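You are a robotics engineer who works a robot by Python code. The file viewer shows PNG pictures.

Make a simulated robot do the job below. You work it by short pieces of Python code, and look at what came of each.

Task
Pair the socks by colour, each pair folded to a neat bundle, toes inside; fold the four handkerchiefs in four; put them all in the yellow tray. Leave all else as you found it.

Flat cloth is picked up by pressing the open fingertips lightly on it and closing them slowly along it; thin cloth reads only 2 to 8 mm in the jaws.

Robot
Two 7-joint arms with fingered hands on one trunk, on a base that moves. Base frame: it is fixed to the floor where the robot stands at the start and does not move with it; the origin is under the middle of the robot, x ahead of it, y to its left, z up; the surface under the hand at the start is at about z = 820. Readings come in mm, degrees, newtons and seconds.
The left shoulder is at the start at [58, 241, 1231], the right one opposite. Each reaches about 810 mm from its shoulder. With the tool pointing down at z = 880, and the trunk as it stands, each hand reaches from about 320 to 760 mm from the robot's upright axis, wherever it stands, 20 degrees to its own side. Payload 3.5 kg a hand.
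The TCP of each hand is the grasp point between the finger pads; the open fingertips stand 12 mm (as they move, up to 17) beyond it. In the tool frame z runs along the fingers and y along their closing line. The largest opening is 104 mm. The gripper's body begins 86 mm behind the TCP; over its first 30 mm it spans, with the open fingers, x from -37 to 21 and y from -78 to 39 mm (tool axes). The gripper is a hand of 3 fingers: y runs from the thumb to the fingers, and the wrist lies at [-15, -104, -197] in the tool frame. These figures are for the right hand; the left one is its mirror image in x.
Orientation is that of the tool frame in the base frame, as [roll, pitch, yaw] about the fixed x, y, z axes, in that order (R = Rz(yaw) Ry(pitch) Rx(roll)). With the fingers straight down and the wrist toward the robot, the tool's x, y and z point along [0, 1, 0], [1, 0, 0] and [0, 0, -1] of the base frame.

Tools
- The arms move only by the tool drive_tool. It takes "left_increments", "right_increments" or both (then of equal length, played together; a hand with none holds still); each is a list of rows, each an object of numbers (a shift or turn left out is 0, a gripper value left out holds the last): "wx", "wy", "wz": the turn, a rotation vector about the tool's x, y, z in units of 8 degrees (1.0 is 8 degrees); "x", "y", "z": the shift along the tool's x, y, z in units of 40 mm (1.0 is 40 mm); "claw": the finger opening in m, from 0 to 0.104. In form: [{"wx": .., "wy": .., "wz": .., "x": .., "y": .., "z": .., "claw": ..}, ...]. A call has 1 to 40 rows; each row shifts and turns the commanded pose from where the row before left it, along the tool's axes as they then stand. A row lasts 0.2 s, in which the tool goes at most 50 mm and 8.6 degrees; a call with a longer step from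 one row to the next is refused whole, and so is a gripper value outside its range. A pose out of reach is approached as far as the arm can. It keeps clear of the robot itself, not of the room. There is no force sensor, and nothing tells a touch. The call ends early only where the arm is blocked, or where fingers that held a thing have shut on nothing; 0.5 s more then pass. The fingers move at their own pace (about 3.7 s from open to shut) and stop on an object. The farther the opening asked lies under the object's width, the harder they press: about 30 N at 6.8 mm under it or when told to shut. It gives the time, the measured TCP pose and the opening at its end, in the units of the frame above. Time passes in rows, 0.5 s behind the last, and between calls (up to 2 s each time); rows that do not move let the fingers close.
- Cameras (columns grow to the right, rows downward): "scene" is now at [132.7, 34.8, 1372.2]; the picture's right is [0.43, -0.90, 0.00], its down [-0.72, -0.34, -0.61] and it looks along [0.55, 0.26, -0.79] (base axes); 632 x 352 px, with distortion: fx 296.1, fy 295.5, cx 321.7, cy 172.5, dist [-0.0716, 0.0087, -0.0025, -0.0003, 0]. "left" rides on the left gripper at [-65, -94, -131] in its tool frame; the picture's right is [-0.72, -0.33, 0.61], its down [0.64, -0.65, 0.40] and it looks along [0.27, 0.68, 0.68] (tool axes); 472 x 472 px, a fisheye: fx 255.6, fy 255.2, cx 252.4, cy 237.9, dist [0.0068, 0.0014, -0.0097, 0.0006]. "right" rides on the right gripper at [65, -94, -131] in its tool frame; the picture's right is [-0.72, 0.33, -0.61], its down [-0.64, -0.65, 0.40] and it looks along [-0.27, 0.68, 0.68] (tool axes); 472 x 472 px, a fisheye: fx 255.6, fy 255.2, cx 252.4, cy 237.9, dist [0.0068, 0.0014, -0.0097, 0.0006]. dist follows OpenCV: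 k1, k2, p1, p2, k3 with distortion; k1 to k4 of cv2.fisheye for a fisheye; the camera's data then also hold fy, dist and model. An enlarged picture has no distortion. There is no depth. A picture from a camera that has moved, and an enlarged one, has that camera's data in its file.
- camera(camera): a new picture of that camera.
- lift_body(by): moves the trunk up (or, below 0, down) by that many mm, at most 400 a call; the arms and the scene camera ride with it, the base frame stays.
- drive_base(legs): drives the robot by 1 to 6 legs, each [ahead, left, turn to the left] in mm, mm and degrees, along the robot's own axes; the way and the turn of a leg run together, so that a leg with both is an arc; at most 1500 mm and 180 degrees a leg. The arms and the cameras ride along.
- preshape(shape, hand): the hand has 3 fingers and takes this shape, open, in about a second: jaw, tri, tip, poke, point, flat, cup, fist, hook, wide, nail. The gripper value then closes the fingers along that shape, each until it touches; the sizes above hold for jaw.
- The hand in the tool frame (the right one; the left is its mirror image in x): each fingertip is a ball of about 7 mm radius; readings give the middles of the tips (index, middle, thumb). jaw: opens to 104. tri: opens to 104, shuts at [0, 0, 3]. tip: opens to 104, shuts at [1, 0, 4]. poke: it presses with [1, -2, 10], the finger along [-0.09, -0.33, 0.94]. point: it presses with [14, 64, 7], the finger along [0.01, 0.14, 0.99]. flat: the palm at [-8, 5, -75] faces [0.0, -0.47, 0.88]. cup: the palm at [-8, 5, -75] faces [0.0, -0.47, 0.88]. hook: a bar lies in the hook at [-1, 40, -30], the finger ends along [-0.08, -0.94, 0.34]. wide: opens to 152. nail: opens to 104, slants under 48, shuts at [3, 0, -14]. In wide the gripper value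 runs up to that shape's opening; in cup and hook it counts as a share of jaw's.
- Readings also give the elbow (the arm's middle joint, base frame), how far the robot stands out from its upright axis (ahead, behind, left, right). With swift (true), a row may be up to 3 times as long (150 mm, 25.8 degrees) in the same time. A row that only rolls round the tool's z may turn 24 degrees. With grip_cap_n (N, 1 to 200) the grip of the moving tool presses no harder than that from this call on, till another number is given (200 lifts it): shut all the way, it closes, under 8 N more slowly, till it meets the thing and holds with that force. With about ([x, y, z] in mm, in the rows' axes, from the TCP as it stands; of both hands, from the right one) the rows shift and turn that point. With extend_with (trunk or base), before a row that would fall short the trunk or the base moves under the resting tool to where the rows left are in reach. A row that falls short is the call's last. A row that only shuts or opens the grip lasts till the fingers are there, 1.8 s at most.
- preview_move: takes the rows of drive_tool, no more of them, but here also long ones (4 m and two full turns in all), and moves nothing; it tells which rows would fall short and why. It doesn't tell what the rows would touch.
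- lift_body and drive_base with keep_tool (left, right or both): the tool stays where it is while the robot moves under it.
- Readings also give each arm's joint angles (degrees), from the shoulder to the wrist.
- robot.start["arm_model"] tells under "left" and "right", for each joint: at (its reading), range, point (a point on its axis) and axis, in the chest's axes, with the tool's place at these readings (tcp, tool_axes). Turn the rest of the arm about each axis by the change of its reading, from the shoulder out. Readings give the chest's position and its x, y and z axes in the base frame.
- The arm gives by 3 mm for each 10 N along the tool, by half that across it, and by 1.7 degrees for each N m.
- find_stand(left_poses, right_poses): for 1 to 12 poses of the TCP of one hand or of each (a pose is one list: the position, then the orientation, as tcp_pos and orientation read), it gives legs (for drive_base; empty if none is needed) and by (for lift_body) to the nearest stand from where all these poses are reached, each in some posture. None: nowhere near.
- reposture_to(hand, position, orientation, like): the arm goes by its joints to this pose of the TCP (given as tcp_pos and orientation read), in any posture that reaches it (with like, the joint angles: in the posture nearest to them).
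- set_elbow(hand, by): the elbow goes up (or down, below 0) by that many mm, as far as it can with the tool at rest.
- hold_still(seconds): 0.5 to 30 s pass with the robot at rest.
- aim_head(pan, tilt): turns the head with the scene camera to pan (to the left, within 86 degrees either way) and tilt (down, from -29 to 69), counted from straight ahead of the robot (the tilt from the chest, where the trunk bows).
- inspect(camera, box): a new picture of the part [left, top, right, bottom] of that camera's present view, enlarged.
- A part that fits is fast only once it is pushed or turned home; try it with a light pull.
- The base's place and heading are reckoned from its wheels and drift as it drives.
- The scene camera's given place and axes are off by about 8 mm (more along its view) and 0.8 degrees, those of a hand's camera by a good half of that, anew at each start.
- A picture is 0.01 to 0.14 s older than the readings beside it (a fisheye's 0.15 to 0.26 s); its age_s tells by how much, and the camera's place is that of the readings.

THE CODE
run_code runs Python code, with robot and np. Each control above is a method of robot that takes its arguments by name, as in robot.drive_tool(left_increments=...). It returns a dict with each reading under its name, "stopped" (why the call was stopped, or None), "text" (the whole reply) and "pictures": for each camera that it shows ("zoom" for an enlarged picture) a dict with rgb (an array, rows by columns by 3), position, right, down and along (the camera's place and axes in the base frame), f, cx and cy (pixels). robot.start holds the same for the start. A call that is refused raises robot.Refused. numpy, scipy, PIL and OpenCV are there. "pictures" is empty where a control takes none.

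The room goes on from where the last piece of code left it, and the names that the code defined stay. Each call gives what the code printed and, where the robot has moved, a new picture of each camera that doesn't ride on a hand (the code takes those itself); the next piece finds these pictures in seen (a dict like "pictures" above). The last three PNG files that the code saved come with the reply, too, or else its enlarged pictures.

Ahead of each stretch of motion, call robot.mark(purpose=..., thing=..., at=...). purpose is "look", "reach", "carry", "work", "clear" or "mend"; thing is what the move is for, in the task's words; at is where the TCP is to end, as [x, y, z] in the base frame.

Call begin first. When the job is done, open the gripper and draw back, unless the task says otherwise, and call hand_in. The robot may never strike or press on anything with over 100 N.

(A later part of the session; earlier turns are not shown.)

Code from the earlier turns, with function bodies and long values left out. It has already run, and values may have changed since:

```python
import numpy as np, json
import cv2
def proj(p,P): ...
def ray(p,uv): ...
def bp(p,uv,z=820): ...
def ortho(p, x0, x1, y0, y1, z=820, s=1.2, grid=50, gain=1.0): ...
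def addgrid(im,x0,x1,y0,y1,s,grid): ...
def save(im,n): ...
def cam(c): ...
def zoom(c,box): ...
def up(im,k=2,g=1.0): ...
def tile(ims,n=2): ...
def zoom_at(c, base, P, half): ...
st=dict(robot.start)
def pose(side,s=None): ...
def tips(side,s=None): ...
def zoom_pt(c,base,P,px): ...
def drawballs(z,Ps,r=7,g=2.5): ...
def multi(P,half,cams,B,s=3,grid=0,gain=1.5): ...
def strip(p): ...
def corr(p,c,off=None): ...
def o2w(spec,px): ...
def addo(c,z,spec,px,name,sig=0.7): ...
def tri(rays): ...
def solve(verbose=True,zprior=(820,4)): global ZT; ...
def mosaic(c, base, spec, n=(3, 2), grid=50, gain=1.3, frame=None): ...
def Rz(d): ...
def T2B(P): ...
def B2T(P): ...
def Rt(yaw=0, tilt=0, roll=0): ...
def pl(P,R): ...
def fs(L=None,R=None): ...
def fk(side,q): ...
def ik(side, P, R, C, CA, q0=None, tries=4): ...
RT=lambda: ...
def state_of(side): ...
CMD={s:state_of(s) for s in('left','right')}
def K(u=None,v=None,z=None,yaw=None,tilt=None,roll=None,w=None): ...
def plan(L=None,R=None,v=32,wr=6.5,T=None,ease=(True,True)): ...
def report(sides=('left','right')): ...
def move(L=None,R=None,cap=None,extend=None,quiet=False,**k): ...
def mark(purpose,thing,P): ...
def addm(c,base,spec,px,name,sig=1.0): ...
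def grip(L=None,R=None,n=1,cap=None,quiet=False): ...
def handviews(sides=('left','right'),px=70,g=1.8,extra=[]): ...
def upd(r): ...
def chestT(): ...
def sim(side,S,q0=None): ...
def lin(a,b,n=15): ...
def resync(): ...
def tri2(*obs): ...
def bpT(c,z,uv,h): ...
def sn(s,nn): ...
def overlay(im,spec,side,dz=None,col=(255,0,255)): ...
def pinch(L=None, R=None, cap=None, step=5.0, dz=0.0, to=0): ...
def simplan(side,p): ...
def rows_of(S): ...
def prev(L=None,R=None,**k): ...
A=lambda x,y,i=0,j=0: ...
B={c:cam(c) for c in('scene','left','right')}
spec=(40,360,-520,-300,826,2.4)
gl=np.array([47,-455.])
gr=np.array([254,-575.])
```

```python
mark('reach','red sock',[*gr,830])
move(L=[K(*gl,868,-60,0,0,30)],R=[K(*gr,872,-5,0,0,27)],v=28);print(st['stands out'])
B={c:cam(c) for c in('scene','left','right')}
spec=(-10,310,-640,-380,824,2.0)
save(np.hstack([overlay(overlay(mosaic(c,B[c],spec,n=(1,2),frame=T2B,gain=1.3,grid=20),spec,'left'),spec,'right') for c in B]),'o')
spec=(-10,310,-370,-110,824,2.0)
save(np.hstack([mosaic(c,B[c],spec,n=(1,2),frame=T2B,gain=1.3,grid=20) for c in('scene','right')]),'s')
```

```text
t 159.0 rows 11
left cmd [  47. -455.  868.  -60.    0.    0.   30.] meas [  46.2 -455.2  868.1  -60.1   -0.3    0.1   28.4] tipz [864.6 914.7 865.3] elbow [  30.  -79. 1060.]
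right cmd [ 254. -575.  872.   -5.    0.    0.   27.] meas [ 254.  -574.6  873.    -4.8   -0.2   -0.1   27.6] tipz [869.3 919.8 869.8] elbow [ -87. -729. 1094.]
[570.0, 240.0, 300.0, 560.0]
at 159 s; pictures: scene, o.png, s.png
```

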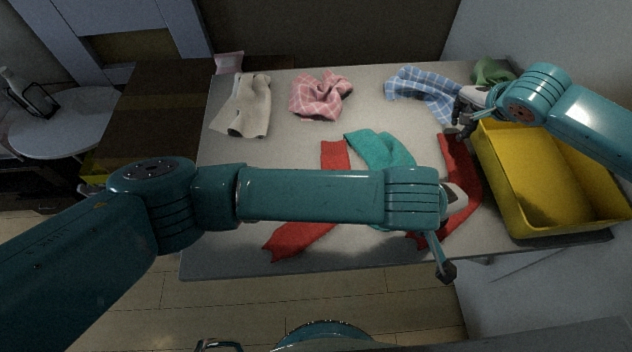

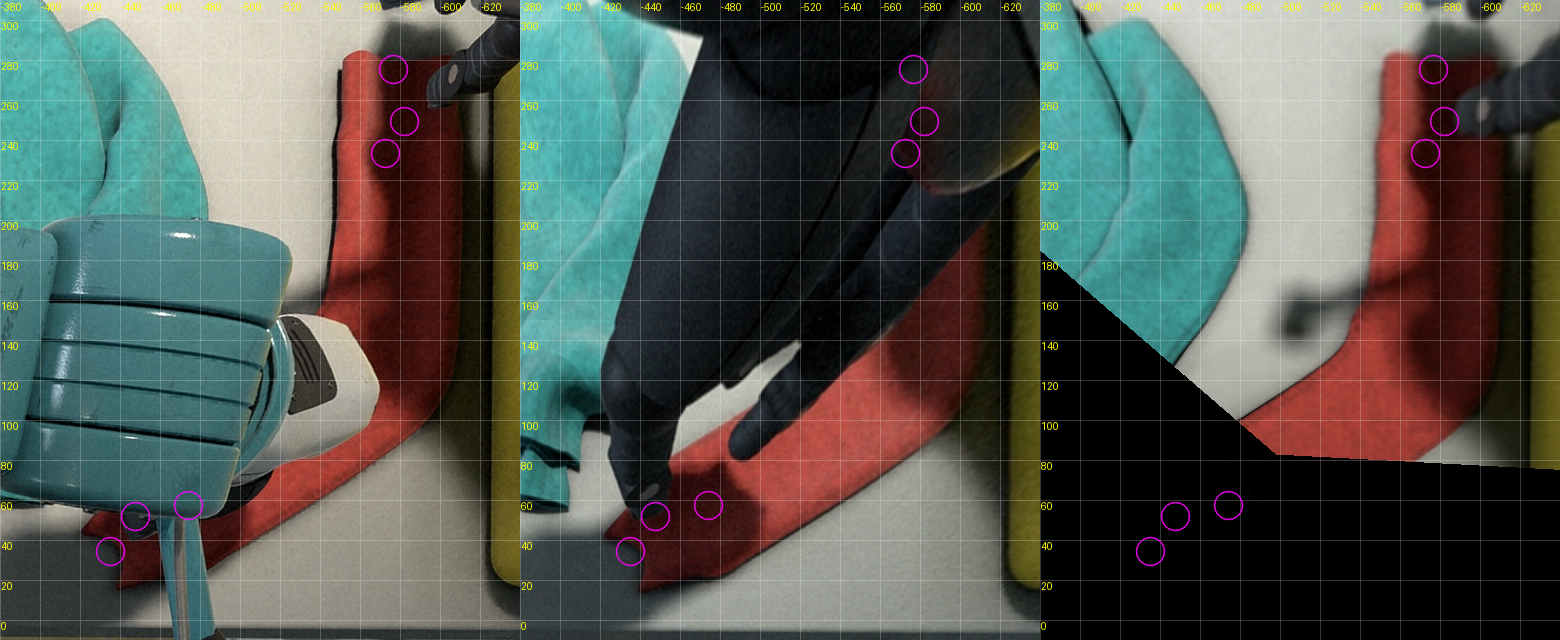

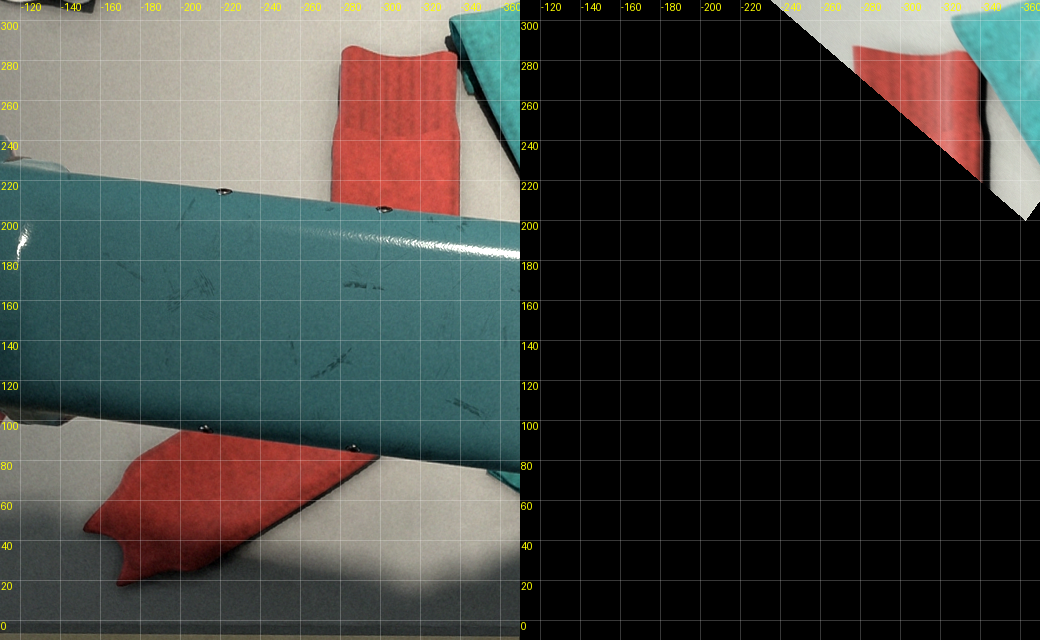

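```python
move(L=[K(48.5,-459.5,829.5)],R=[K(252,-584,829.5)],v=11)
pinch(L=0.85,R=-0.85,cap=25,dz=-1)
GL,GR=CMD['left'].copy(),CMD['right'].copy()
a=handviews(px=70,g=1.8)
mark('carry','red sock',[GR[0]+2,GR[1]+271,835])
move(L=[K(GL[0]+1,GL[1]-1,885)],R=[K(GR[0]-2,GR[1]+2,885)],v=14)
b=handviews(px=170,g=1.5)
save(tile(a[2:]+b[:2],2),'h')
```

```text
t 160.7 rows 6
left cmd [  48.5 -459.5  829.5  -60.     0.     0.    30. ] meas [  48.1 -459.9  832.7  -60.1    0.4    0.    28.4] tipz [827.6 879.3 829.6] elbow [  12.  -81. 1039.]
right cmd [ 252.  -584.   829.5   -5.     0.     0.    27. ] meas [ 252.3 -582.6  833.4   -4.7   -0.    -0.1   27.8] tipz [829.8 880.2 830.1] elbow [ -91. -726. 1084.]
t 162.7
left cmd [  54.9 -470.5  828.5  -60.     0.     0.     0. ] meas [  53.6 -470.5  830.8  -60.2    0.3   -0.1    8. ] tipz [829.2 890.  831. ] elbow [  10.  -92. 1042.]
right cmd [ 240.6 -583.   828.5   -5.     0.     0.     0. ] meas [ 241.5 -582.3  831.7   -4.7    0.1   -0.1    8.6] tipz [829.4 891.  830.8] elbow [ -98. -730. 1085.]
t 164.5 rows 6
left cmd [  55.9 -471.5  885.   -60.     0.     0.     0. ] meas [  55.  -471.   884.6  -60.1   -0.     0.     7.2] tipz [882.6 943.8 884.8] elbow [  24.  -94. 1060.]
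right cmd [ 238.6 -581.   885.    -5.     0.     0.     0. ] meas [ 238.4 -581.1  885.6   -4.8   -0.1   -0.2    7.6] tipz [883.3 944.9 883.3] elbow [ -99. -741. 1106.]
at 166 s; pictures: scene, h.png
```

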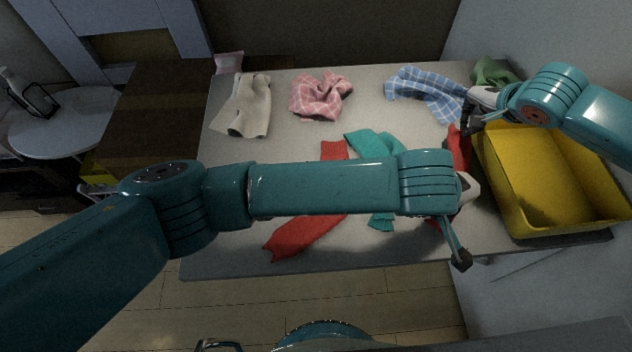

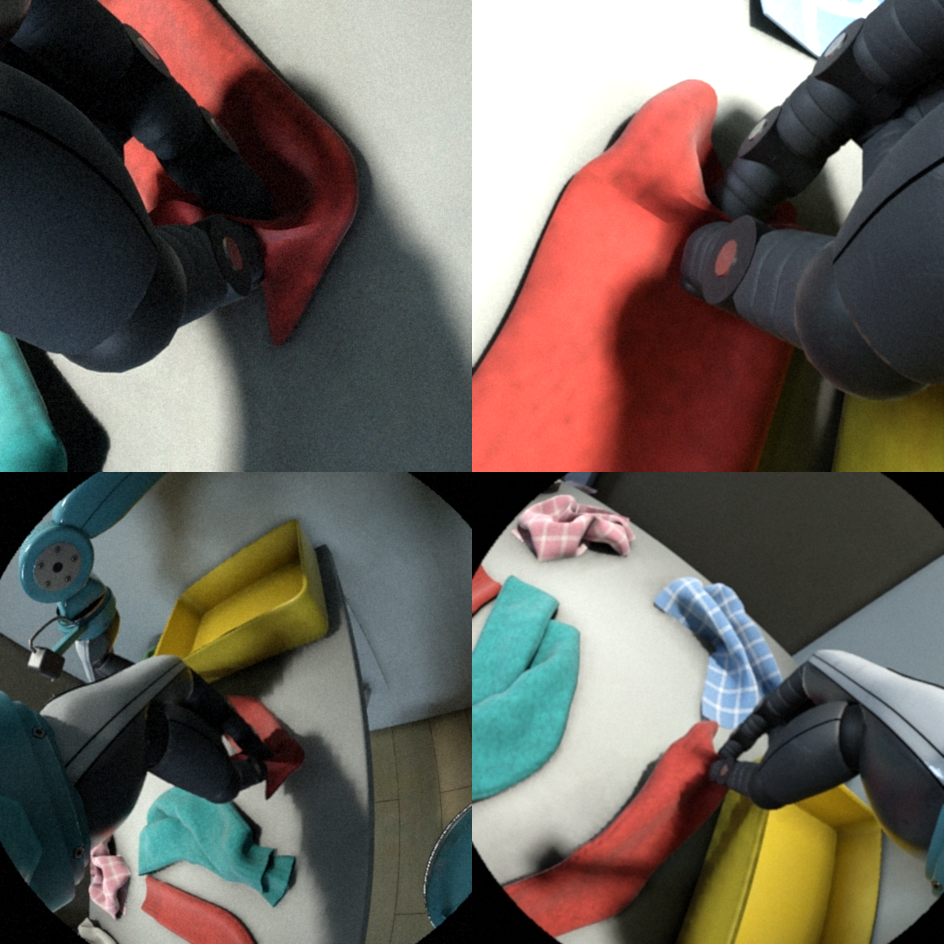

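```python
def off(G,du,dv,z,**k): return K(G[0]+du,G[1]+dv,z,**k)
move(L=[off(GL,0,40,955),off(GL,-5,170,965),off(GL,-10,235,935)],R=[off(GR,-2,40,955),off(GR,-7,170,965),off(GR,-12,235,935)],v=26)
B={c:cam(c) for c in('scene','left','right')}
za=zoom_at('right',B['right'],T2B([130,-330,860]),110);zb=zoom_at('scene',B['scene'],T2B([150,-320,860]),130);zc=zoom_at('left',B['left'],T2B([130,-330,860]),110)
save(tile([up(B['left']['rgb'],1,1.5),up(B['right']['rgb'],1,1.5),up(zb['rgb'],1,1.5),up(zc['rgb'],1,1.5),up(za['rgb'],1,1.5)],3),'h')
```

```text
t 169.3 rows 13
left cmd [  44.9 -235.5  935.   -60.     0.     0.     0. ] meas [  45.  -234.8  934.8  -60.2    0.1    0.     7.2] tipz [932.8 994.  935. ] elbow [  20.  142. 1105.]
right cmd [ 228.6 -348.   935.    -5.     0.     0.     0. ] meas [ 228.4 -347.9  935.3   -4.8   -0.1   -0.2    7.6] tipz [933.  994.6 933. ] elbow [  15. -602. 1064.]
at 170 s; pictures: scene, h.png
```

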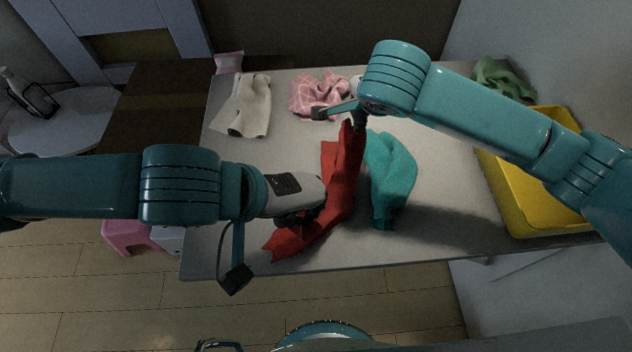

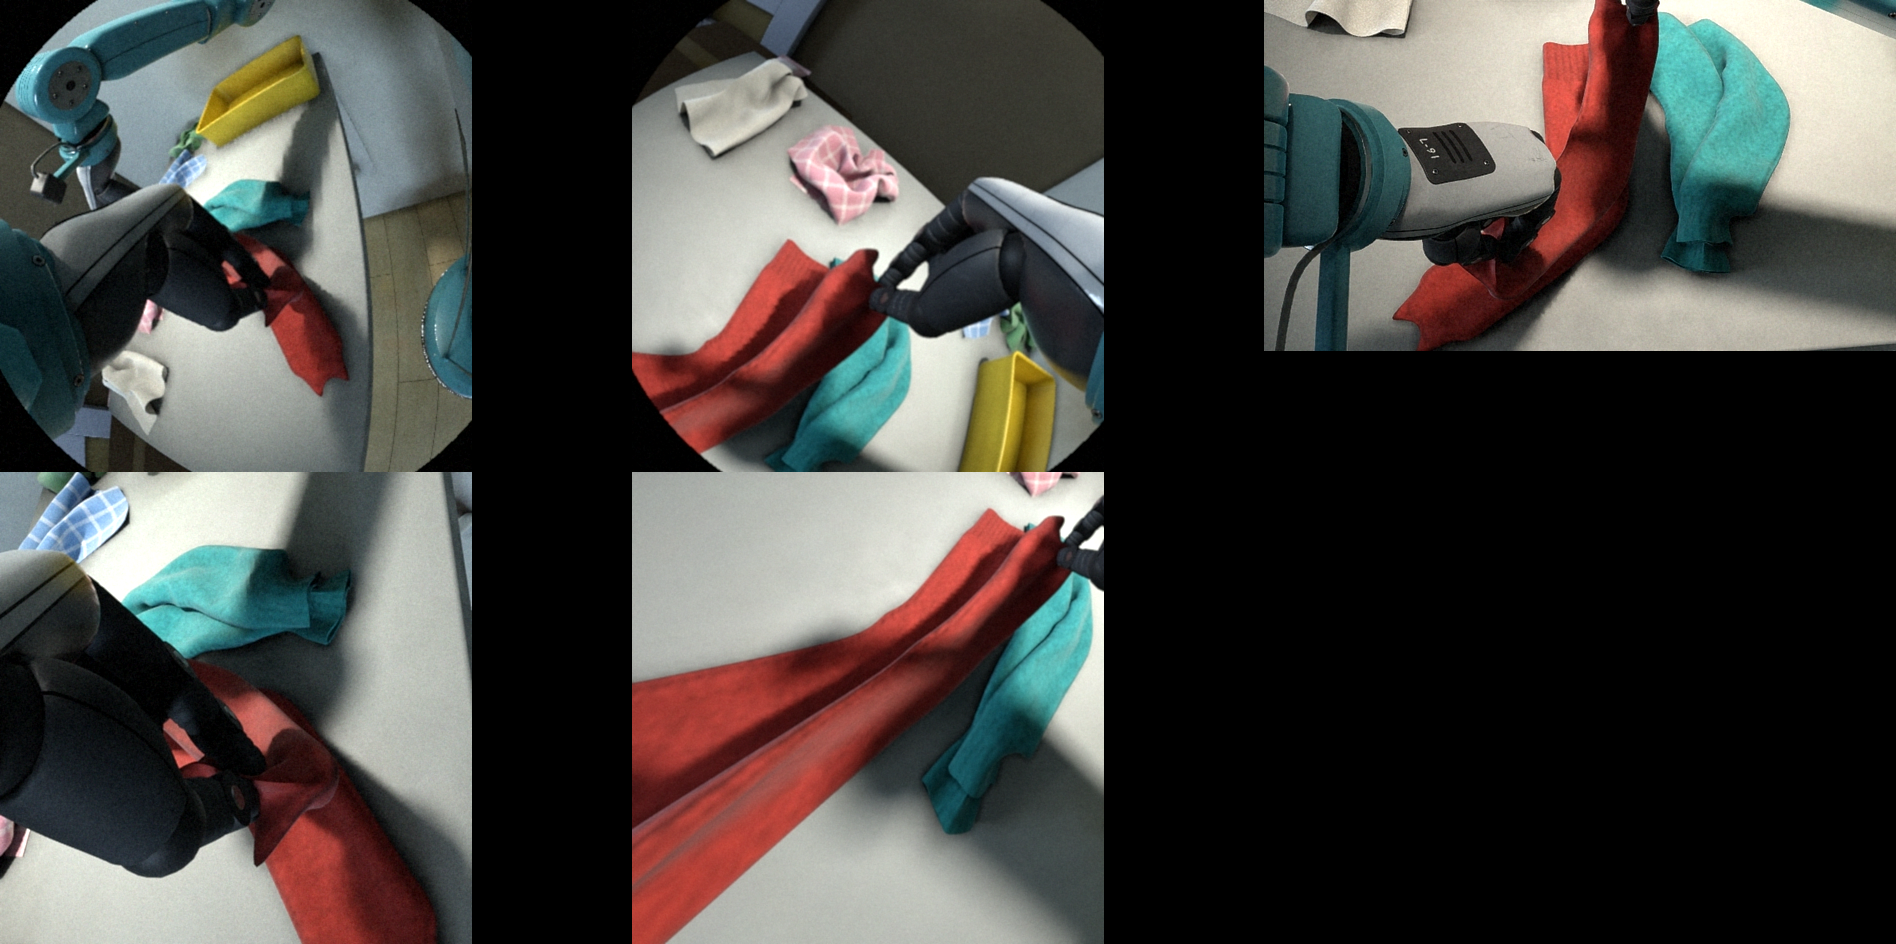

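```python
zb=zoom_at('scene',B['scene'],T2B([125,-305,850]),55);za=zoom_at('right',B['right'],T2B([125,-305,850]),65);zc=zoom_at('left',B['left'],T2B([125,-305,850]),55)
ims=[]
for c,z in(('scene',zb),('right',za),('left',zc)):
    im=up(z['rgb'],1,2).copy()
    for h in(840,860,880):
        for P in([137,-292],[125,-311],[113,-330]):
            uv=proj(corr(z,c),T2B([*P,h])[None])[0];cv2.circle(im,tuple(int(a) for a in uv),3,{840:(0,0,255),860:(0,255,0),880:(255,255,0)}[h],-1)
    ims.append(im)
save(tile(ims,3),'h')
```

```text
at 170 s; pictures: h.png
```

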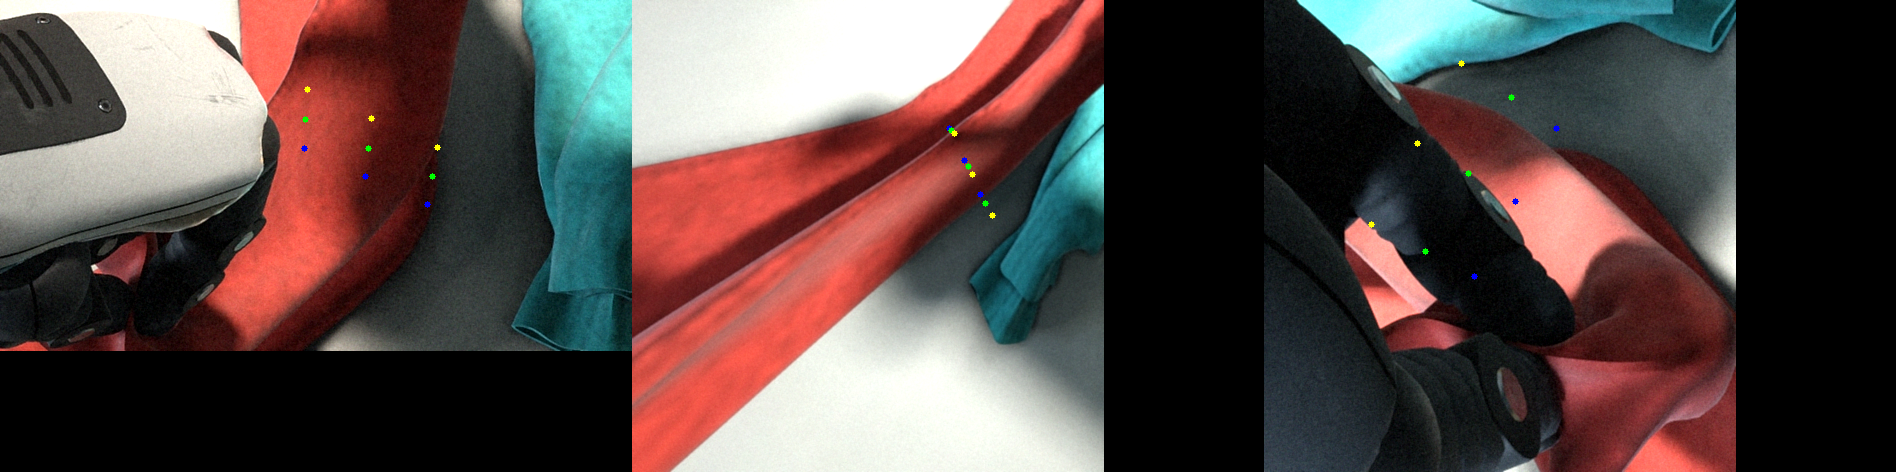

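```python
seq=[(-14,227,900),(-4,254,873),(2,268,848),(2,270.5,838)]
move(L=[off(GL,*s) for s in seq],R=[off(GR,*s) for s in seq],v=[16,14,12,8])
B={c:cam(c) for c in('scene','left','right')}
spec=(-10,310,-370,-110,828,2.0)
save(np.hstack([mosaic(c,B[c],spec,n=(1,2),frame=T2B,gain=1.5,grid=20) for c in B]),'o')
```

```text
t 172.2 rows 11
left cmd [  56.9 -200.   838.   -60.     0.     0.     0. ] meas [  56.9 -199.4  837.5  -60.1   -0.     0.     7.2] tipz [835.5 896.7 837.7] elbow [ -23.  173. 1075.]
right cmd [ 242.6 -312.5  838.    -5.     0.     0.     0. ] meas [ 242.1 -311.8  837.9   -4.7   -0.1   -0.2    7.6] tipz [835.6 897.2 835.6] elbow [   4. -563. 1030.]
at 172 s; pictures: scene, o.png
```

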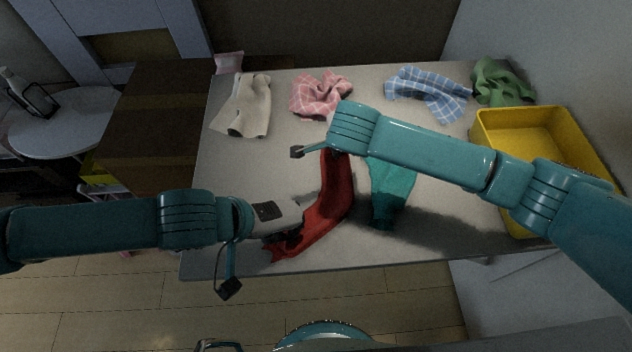

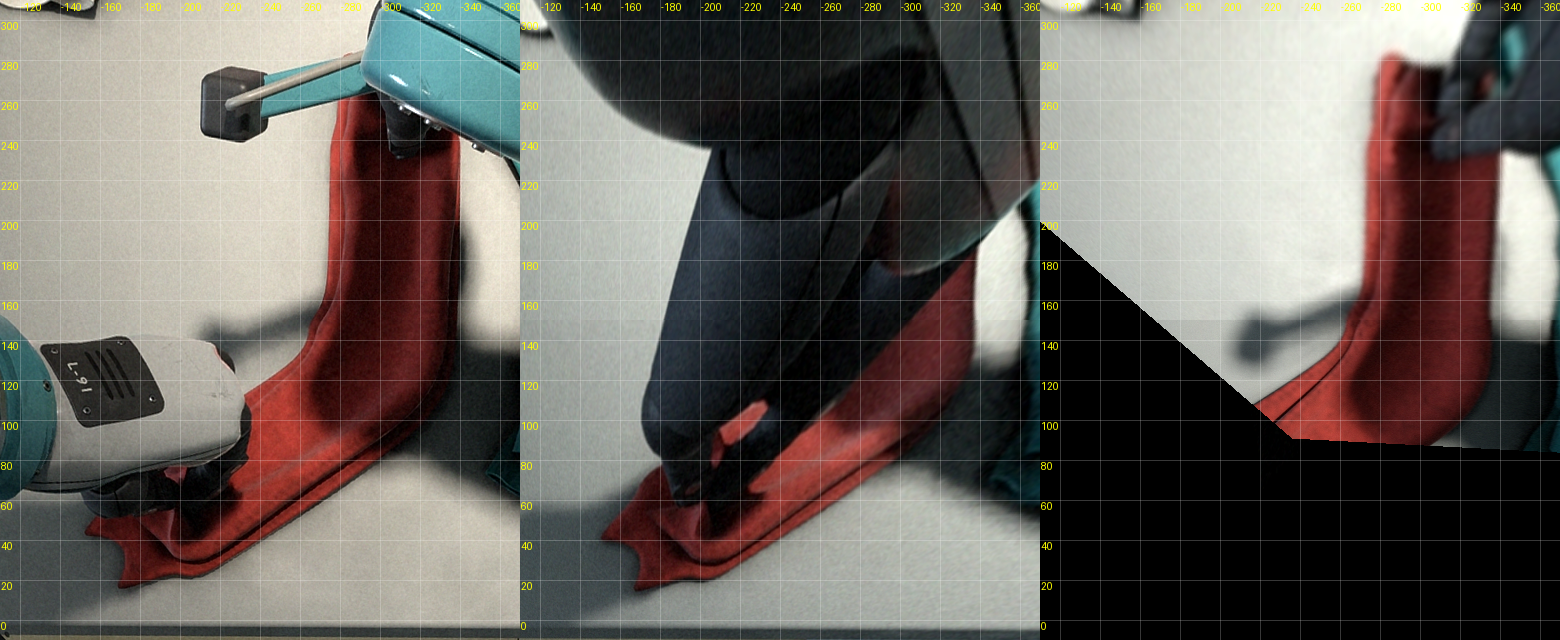

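```python
move(L=[K(z=833)],R=[K(z=833)],v=8,quiet=True)
mark('clear','red sock',[250,-420,940])
pinch(L=0.9,R=-0.9,to=32,step=5.5)
move(L=[K(z=850),K(w=36)],R=[K(z=870),K(255,-440,935,0)],v=[14,26])
B={c:cam(c) for c in('scene','left','right')}
spec=(-10,310,-370,-110,828,2.0)
save(np.hstack([overlay(mosaic(c,B[c],spec,n=(1,2),frame=T2B,gain=1.5,grid=20),spec,'left') for c in B]),'o')
```

```text
t 174.8
left cmd [  49.7 -187.6  833.   -60.     0.     0.    32. ] meas [  49.6 -186.8  833.8  -60.2    0.3   -0.    41. ] tipz [830.7 882.1 830.8] elbow [ -34.  185. 1077.]
right cmd [ 256.9 -313.8  833.    -5.     0.     0.    32. ] meas [ 256.8 -313.2  834.6   -4.8   -0.2   -0.2   39.6] tipz [831.  881.6 831.2] elbow [   7. -558. 1032.]
STOPPED stopped in row 5 (right hand): the held thing left the tool; the commanded pose is now the measured one
t: 176.2
left_tcp_pos: [387.3, 340.0, 849.0]
left_orientation: [-180.0, 0.0, 45.7]
left_width: 36.4
left_shape: tip
left_fingertips: [[0.1, 24.8, 4.1], [8.2, -4.6, -48.3], [-0.6, -25.5, 2.4]]
left_joint angles: [57.1, 45.3, -90.7, 129.8, 31.4, -53.6, 33.0]
left_elbow: [209.0, 677.0, 1083.0]
right_tcp_pos: [621.8, 271.9, 876.4]
right_orientation: [-179.9, 0.2, 101.1]
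right_width: 30.8
right_shape: tip
right_fingertips: [[0.2, 23.3, 4.7], [-8.2, -5.1, -47.9], [-0.4, -23.0, 2.6]]
right_joint angles: [54.5, 19.4, -66.2, 96.6, 17.1, -86.4, 68.0]
right_elbow: [457.0, -33.0, 1044.0]
left joints allow a turn about the tool's z of: [110.0, -60.0]
right joints allow a turn about the tool's z of: [100.0, -130.0]
trunk travel left (down, up): [-326.0, 428.0]
robot x, y, heading: [99.1, 193.6, 15.8]
stands out: [580.0, 240.0, 500.0, 380.0]
chest position: [134.2, 204.3, 1232.2]
chest axes: [[0.9571, 0.2694, -0.1072], [-0.2709, 0.9626, 0.0], [0.1032, 0.029, 0.9942]]
head pan, tilt: [-5.0, 57.9]
stopped in row 5 (right hand): the held thing left the tool; the commanded pose is now the measured one
Traceback (most recent call last):
  File "code76", line 4, in <module>
    move(L=[K(z=850),K(w=36)],R=[K(z=870),K(255,-440,935,0)],v=[14,26])
    ~~~~^^^^^^^^^^^^^^^^^^^^^^^^^^^^^^^^^^^^^^^^^^^^^^^^^^^^^^^^^^^^^^^
  File "code13", line 64, in move
    raise RuntimeError('stopped')
RuntimeError: stopped
at 176 s; pictures: scene
```

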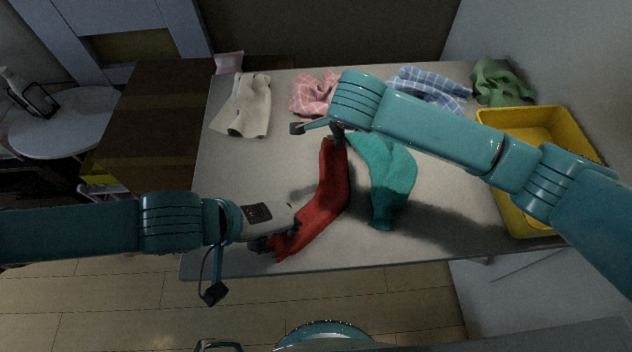

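```python
CMD['left'][6]=36
move(R=[K(255,-440,935,0,0,0)],v=26)
B={c:cam(c) for c in('scene','left','right')}
spec=(-10,310,-370,-110,828,2.0)
save(np.hstack([overlay(mosaic(c,B[c],spec,n=(1,2),frame=T2B,gain=1.5,grid=20),spec,'left') for c in B]),'o')
```

```text
t 178.0 rows 7
right cmd [ 255. -440.  935.    0.    0.    0.   32.] meas [ 254.4 -439.6  934.9   -0.2    0.1   -0.1   31.6] tipz [930.2 982.8 932.3] elbow [ -20. -672. 1084.]
at 178 s; pictures: scene, o.png
```

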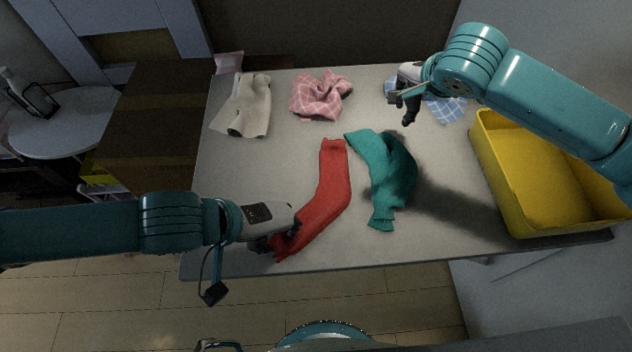

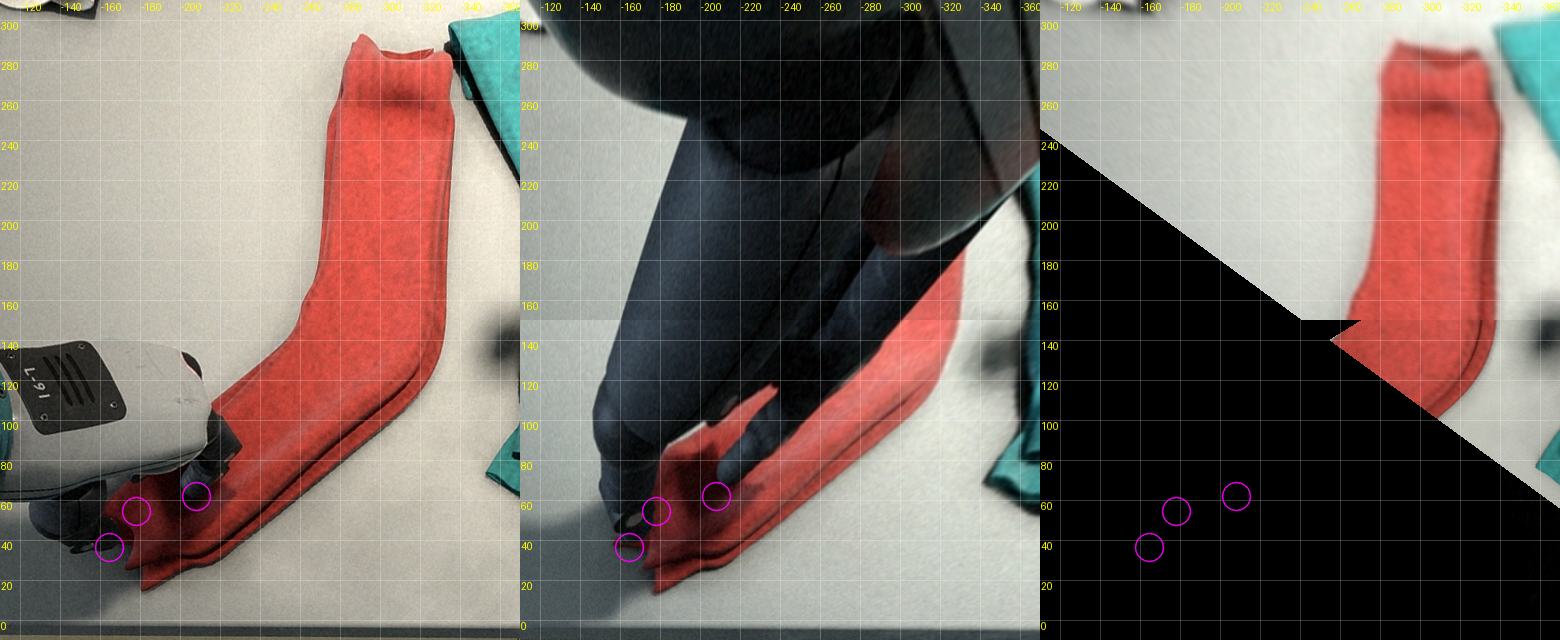

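```python
mark('reach','red socks, toes',[56,-198,830])
move(L=[K(56,-198.5,842,-52,1,0,37),K(z=830.5)],T=[2,2])
pinch(L=0.8,dz=-1,cap=20)
mark('work','red socks, fold toes in',[145,-285,850])
move(L=[K(77,-224,846,-49,0),K(92,-243,866,-45,-2)],v=13)
a=handviews(['left'],px=110,g=2);z=zoom('scene',[260,170,380,270])
save(tile([a[1],up(z['rgb'],1,1.8)],2),'h')
```

```text
t 179.2 rows 4
left cmd [  56.  -198.5  830.5  -52.     1.     0.    37. ] meas [  56.5 -199.3  833.5  -51.9    1.2   -0.3   37.8] tipz [829.9 881.6 830.6] elbow [ -37.  171. 1058.]
t 181.4
left cmd [  65.1 -210.2  829.5  -52.     1.     0.     0. ] meas [  65.5 -210.5  832.7  -52.     1.1    0.1    8.6] tipz [830.1 891.8 830.6] elbow [ -29.  160. 1054.]
t 183.0 rows 6
left cmd [  92. -243.  866.  -45.   -2.    0.    0.] meas [  92.1 -242.4  865.9  -45.2   -2.     0.1    6.8] tipz [862.7 925.2 863.8] elbow [   5.  115. 1055.]
at 183 s; pictures: scene, h.png
```

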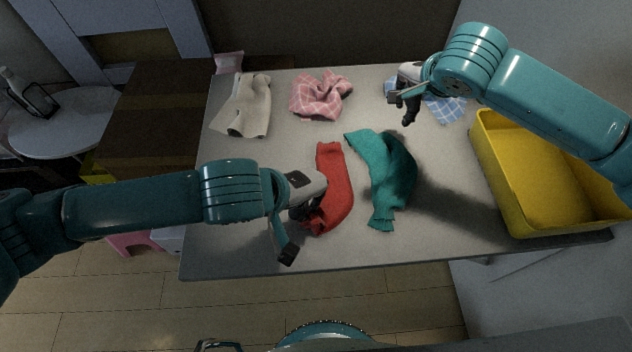

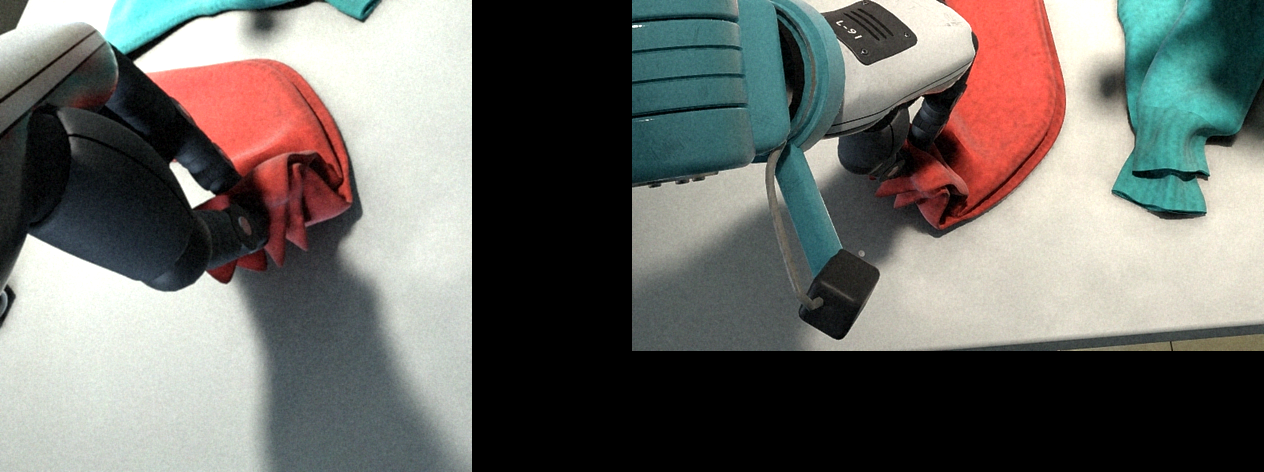

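```python
move(L=[K(112,-264,877,-39,-6),K(134,-281,868,-34,-10),K(149,-291,852,-31,-12)],v=14)
B={c:cam(c) for c in('scene','left','right')}
spec=(30,310,-380,-170,828,2.2)
save(np.hstack([overlay(mosaic(c,B[c],spec,n=(1,2),frame=T2B,gain=1.5,grid=20),spec,'left') for c in B]),'o')
```

```text
t 184.9 rows 8
left cmd [ 149. -291.  852.  -31.  -12.    0.    0.] meas [ 148.9 -291.   851.1  -31.1  -11.8   -0.1    6.4] tipz [846.7 909.6 851. ] elbow [  36.   25. 1057.]
at 185 s; pictures: scene, o.png
```

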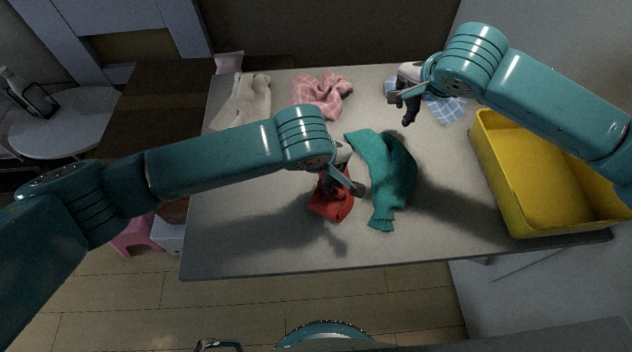

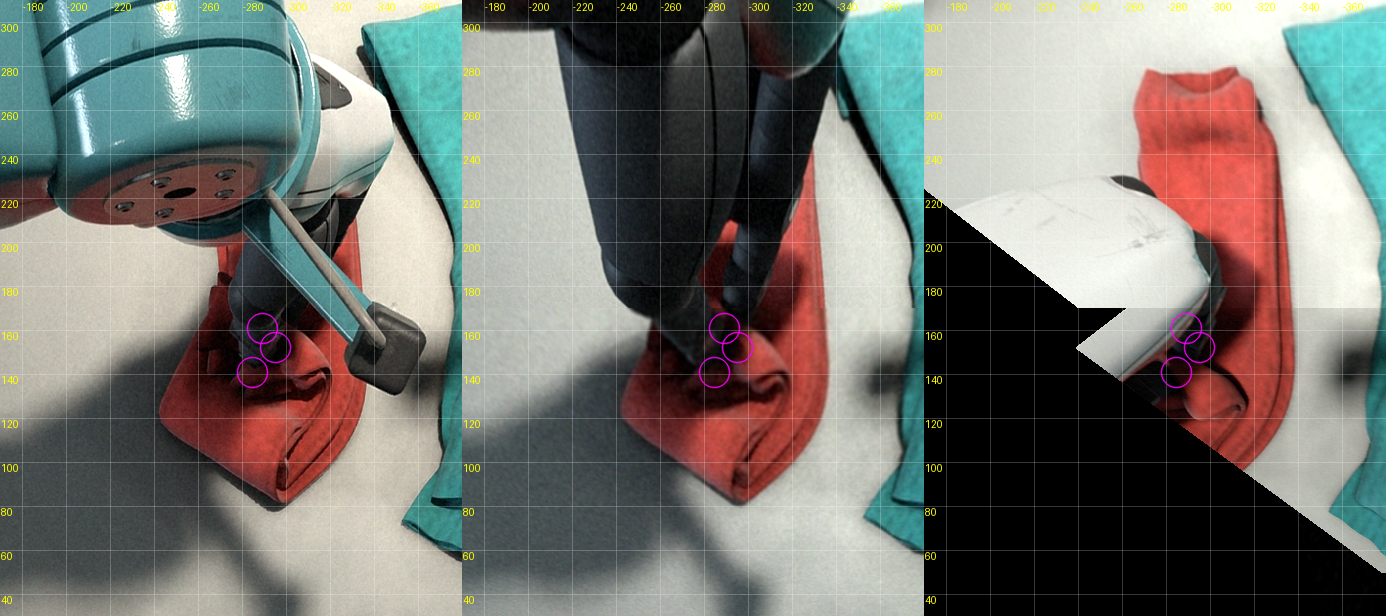

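```python
move(L=[K(151,-304,846)],v=8,quiet=True)
grip(L=30,quiet=True)
mark('reach','red socks, folded end',[105,-278,832])
move(L=[K(161,-310,864),K(158,-308,895,-35,-4),K(108,-280,885,-38,8,0,34)],v=[10,18,18])
B={c:cam(c) for c in('scene','left','right')}
spec=(30,310,-380,-170,828,2.2)
save(np.hstack([overlay(mosaic(c,B[c],spec,n=(1,2),frame=T2B,gain=1.5,grid=20),spec,'left') for c in B]),'o')
```

```text
t 189.9 rows 9
left cmd [ 108. -280.  885.  -38.    8.    0.   34.] meas [ 107.6 -279.1  884.4  -38.     8.1   -0.    31.8] tipz [883.5 930.6 877.3] elbow [   3.   93. 1041.]
at 190 s; pictures: scene, o.png
```

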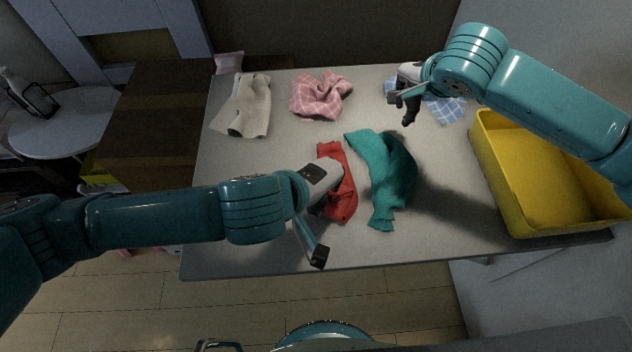

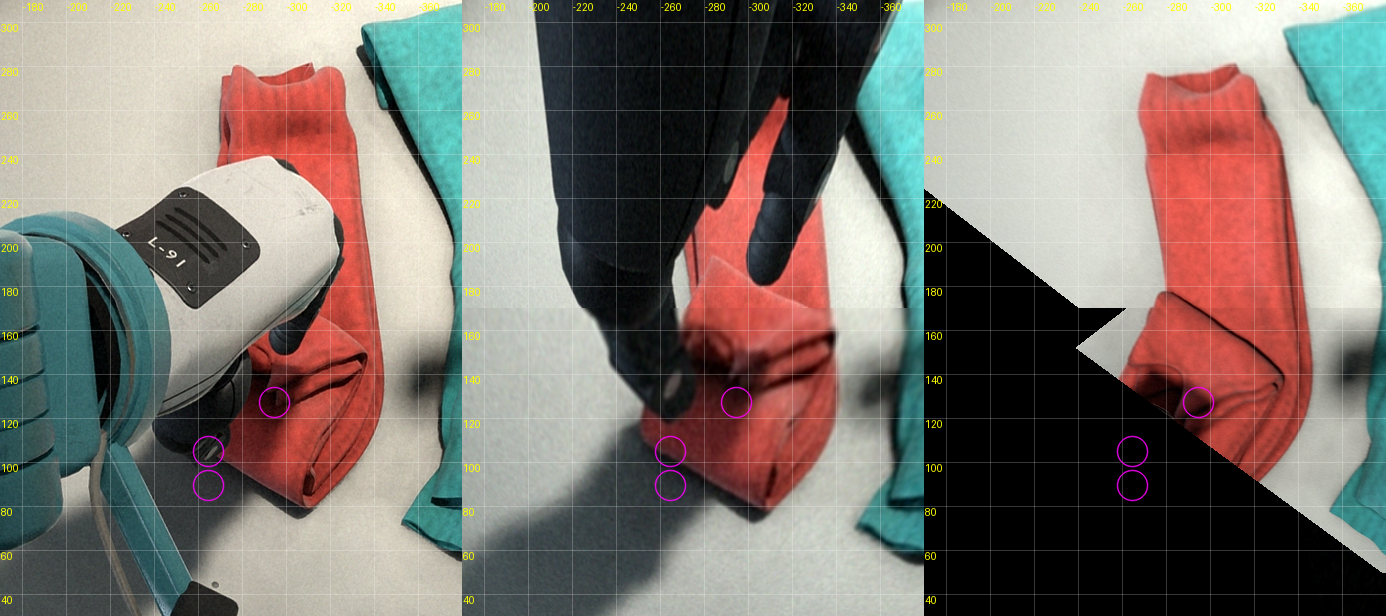

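```python
move(L=[K(101,-285,858,-32,10,0,27),K(z=833)],R=[K(255,-490,935,-10),K(255,-520,935,-15)],v=[16,10])
a=handviews(['left'],px=70,g=2)
pinch(L=0.8,dz=-2,cap=20)
b=handviews(['left'],px=70,g=2)
mark('work','red socks, turn over onto cuffs',[254,-294,866])
move(L=[K(126,-296,850,-29,8),K(148,-300,878,-24,4)],v=13)
c=handviews(['left'],px=120,g=1.8);z=zoom('scene',[280,130,400,240]);R_=cam('right');z2=zoom_at('right',R_,T2B([170,-305,850]),80)
save(tile([a[1],b[1],c[1],up(z2['rgb'],1,1.5),up(z['rgb'],1,1.8)],3),'h')
```

```text
t 191.8 rows 8
left cmd [ 101. -285.  833.  -32.   10.    0.   27.] meas [ 100.6 -284.9  836.2  -31.9   10.6   -0.1   26.8] tipz [836.3 881.9 828.7] elbow [ -21.   81. 1011.]
right cmd [ 255. -520.  935.  -15.    0.    0.   32.] meas [ 254.2 -519.4  935.4  -15.    -0.     0.3   31.6] tipz [930.7 983.3 932.8] elbow [ -47. -703. 1092.]
t 193.7
left cmd [ 110.2 -290.7  831.   -32.    10.     0.     0. ] meas [ 109.3 -291.7  835.5  -32.    10.5   -0.1   10. ] tipz [834.7 893.2 832.8] elbow [ -17.   75. 1012.]
t 195.7 rows 7
left cmd [ 148. -300.  878.  -24.    4.    0.    0.] meas [ 147.4 -298.9  878.3  -24.1    4.    -0.1    9.2] tipz [876.6 937.  876.6] elbow [  14.   40. 1034.]
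at 196 s; pictures: scene, h.png
```

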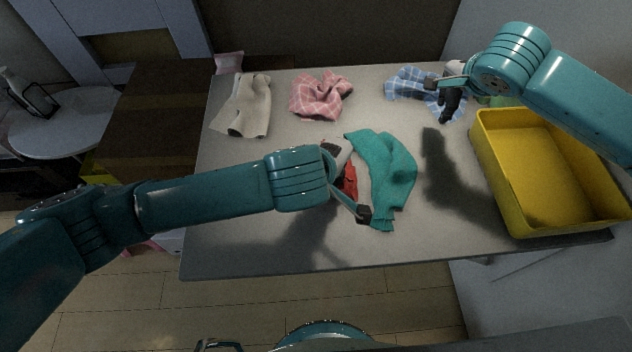

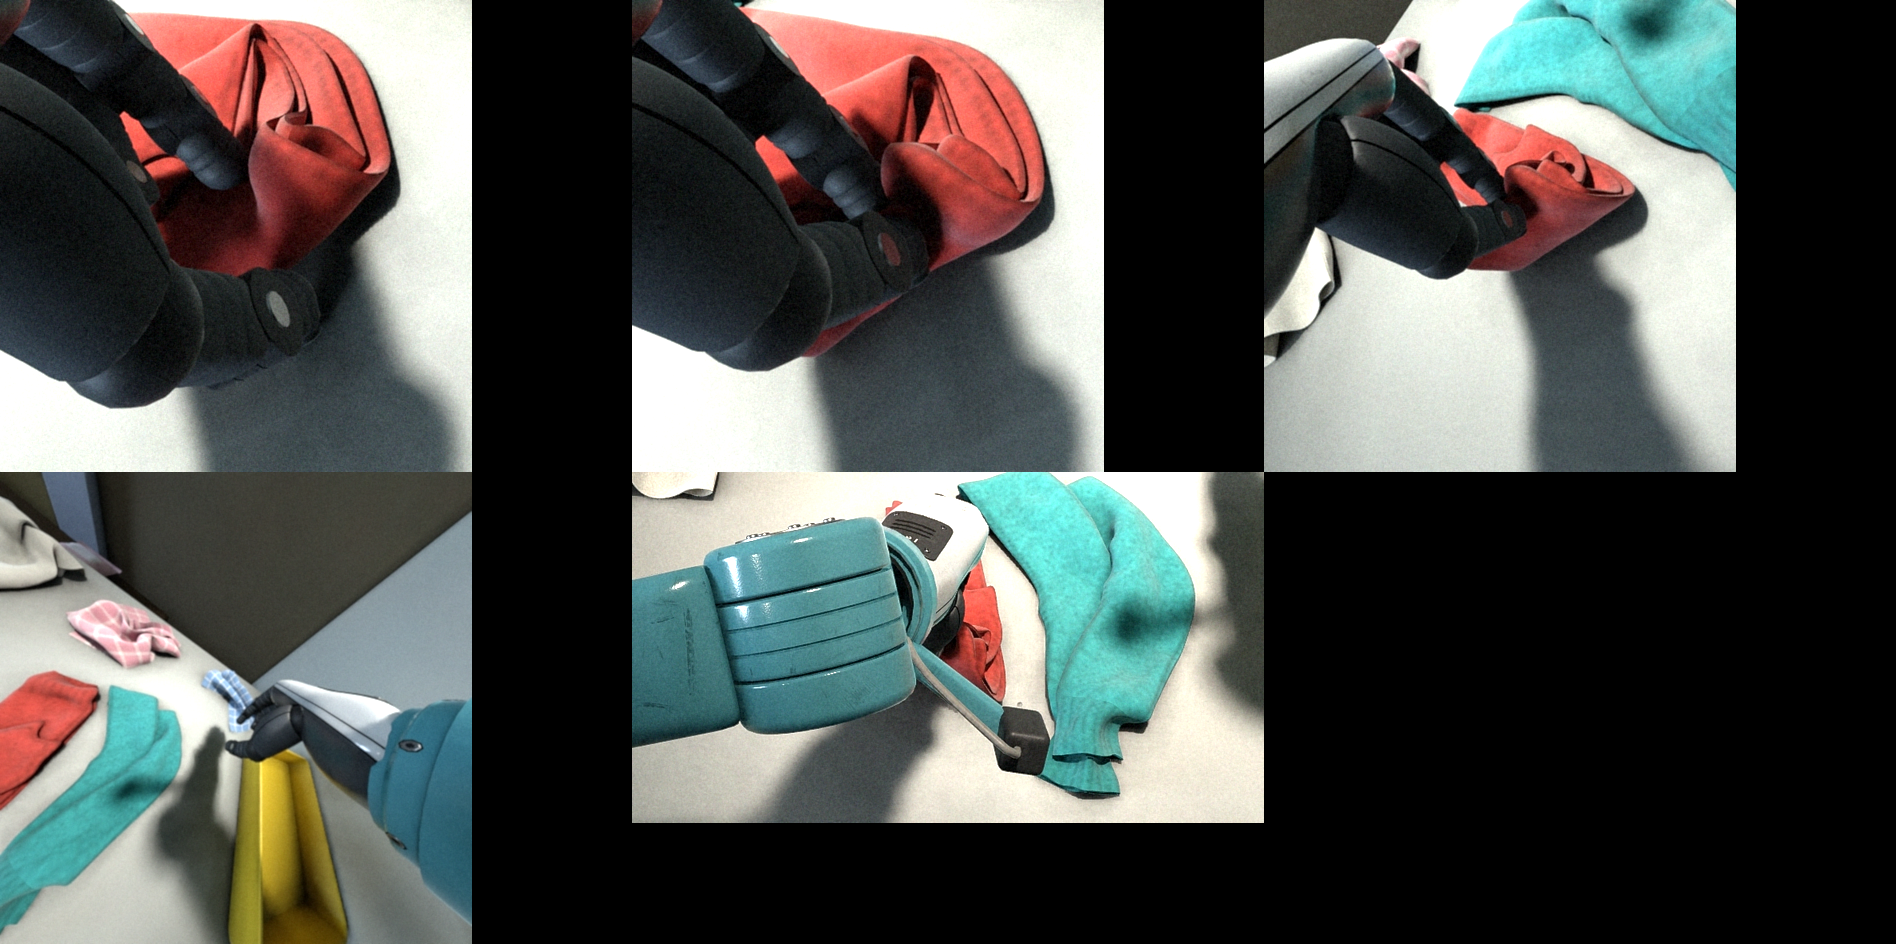

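```python
z2=zoom('right',[0,170,130,350]);L_=cam('left');z3=zoom('left',[225,235,365,345]);z4=zoom('scene',[330,150,385,215])
save(tile([up(z2['rgb'],1.3,1.5),up(z3['rgb'],1.3,1.9),up(z4['rgb'],1,1.9)],3),'h')
```

```text
at 196 s; pictures: h.png
```

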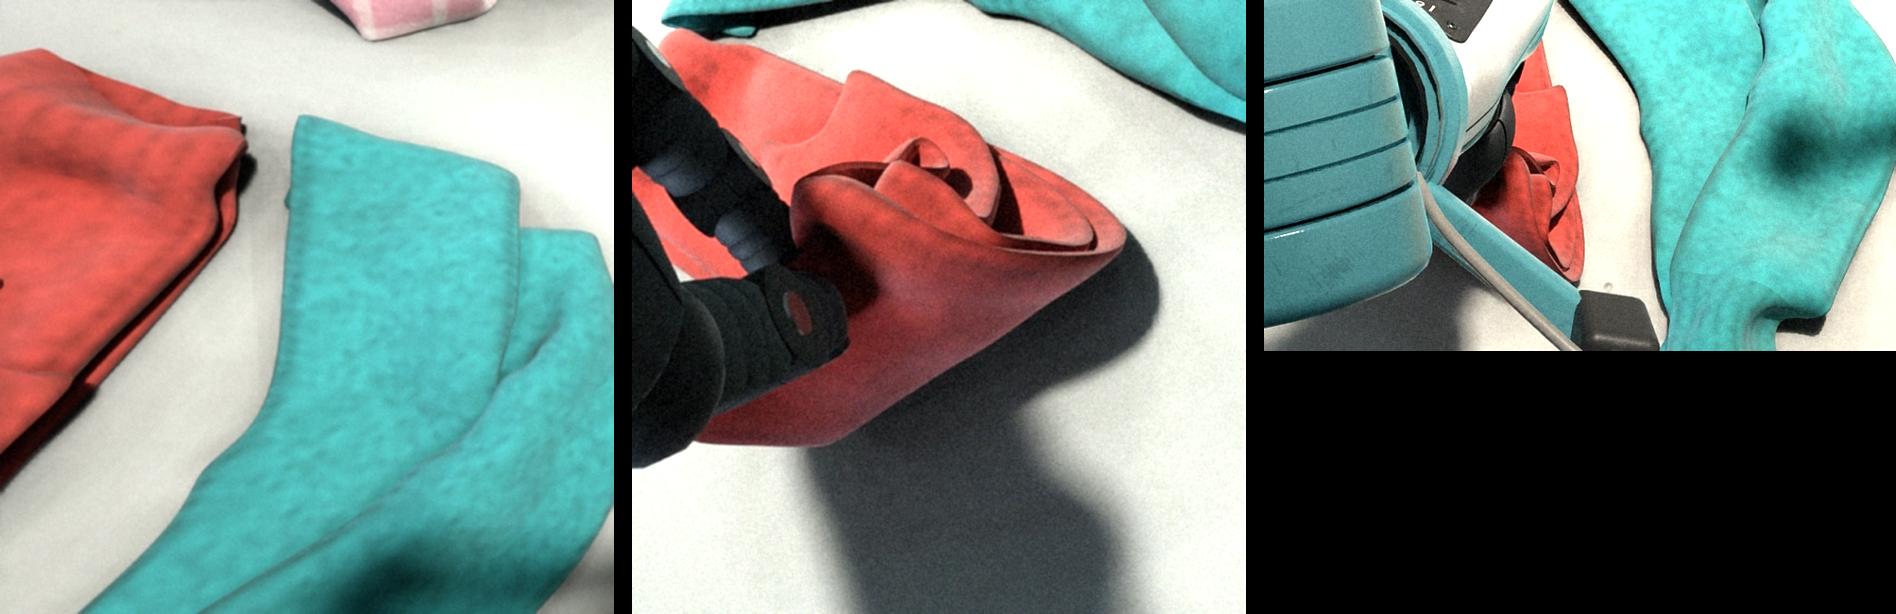

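```python
move(L=[K(180,-302,893,-14,0),K(215,-300,892,-4,-6),K(245,-296,877,3,-12),K(260,-294,860,5,-16)],v=14)
B={c:cam(c) for c in('scene','left','right')}
z2=zoom_at('right',B['right'],T2B([230,-300,845]),75);z3=zoom_at('left',B['left'],T2B([230,-300,845]),70);z4=zoom_at('scene',B['scene'],T2B([230,-300,845]),70)
save(tile([up(z2['rgb'],1.2,1.5),up(z3['rgb'],1.2,1.7),up(z4['rgb'],1,1.7)],3),'h')
```

```text
t 198.8 rows 11
left cmd [ 260. -294.  860.    5.  -16.    0.    0.] meas [ 259.6 -293.7  860.     5.1  -15.9    0.     6.8] tipz [857.1 917.3 859.7] elbow [  52.  -53. 1086.]
at 199 s; pictures: scene, h.png
```

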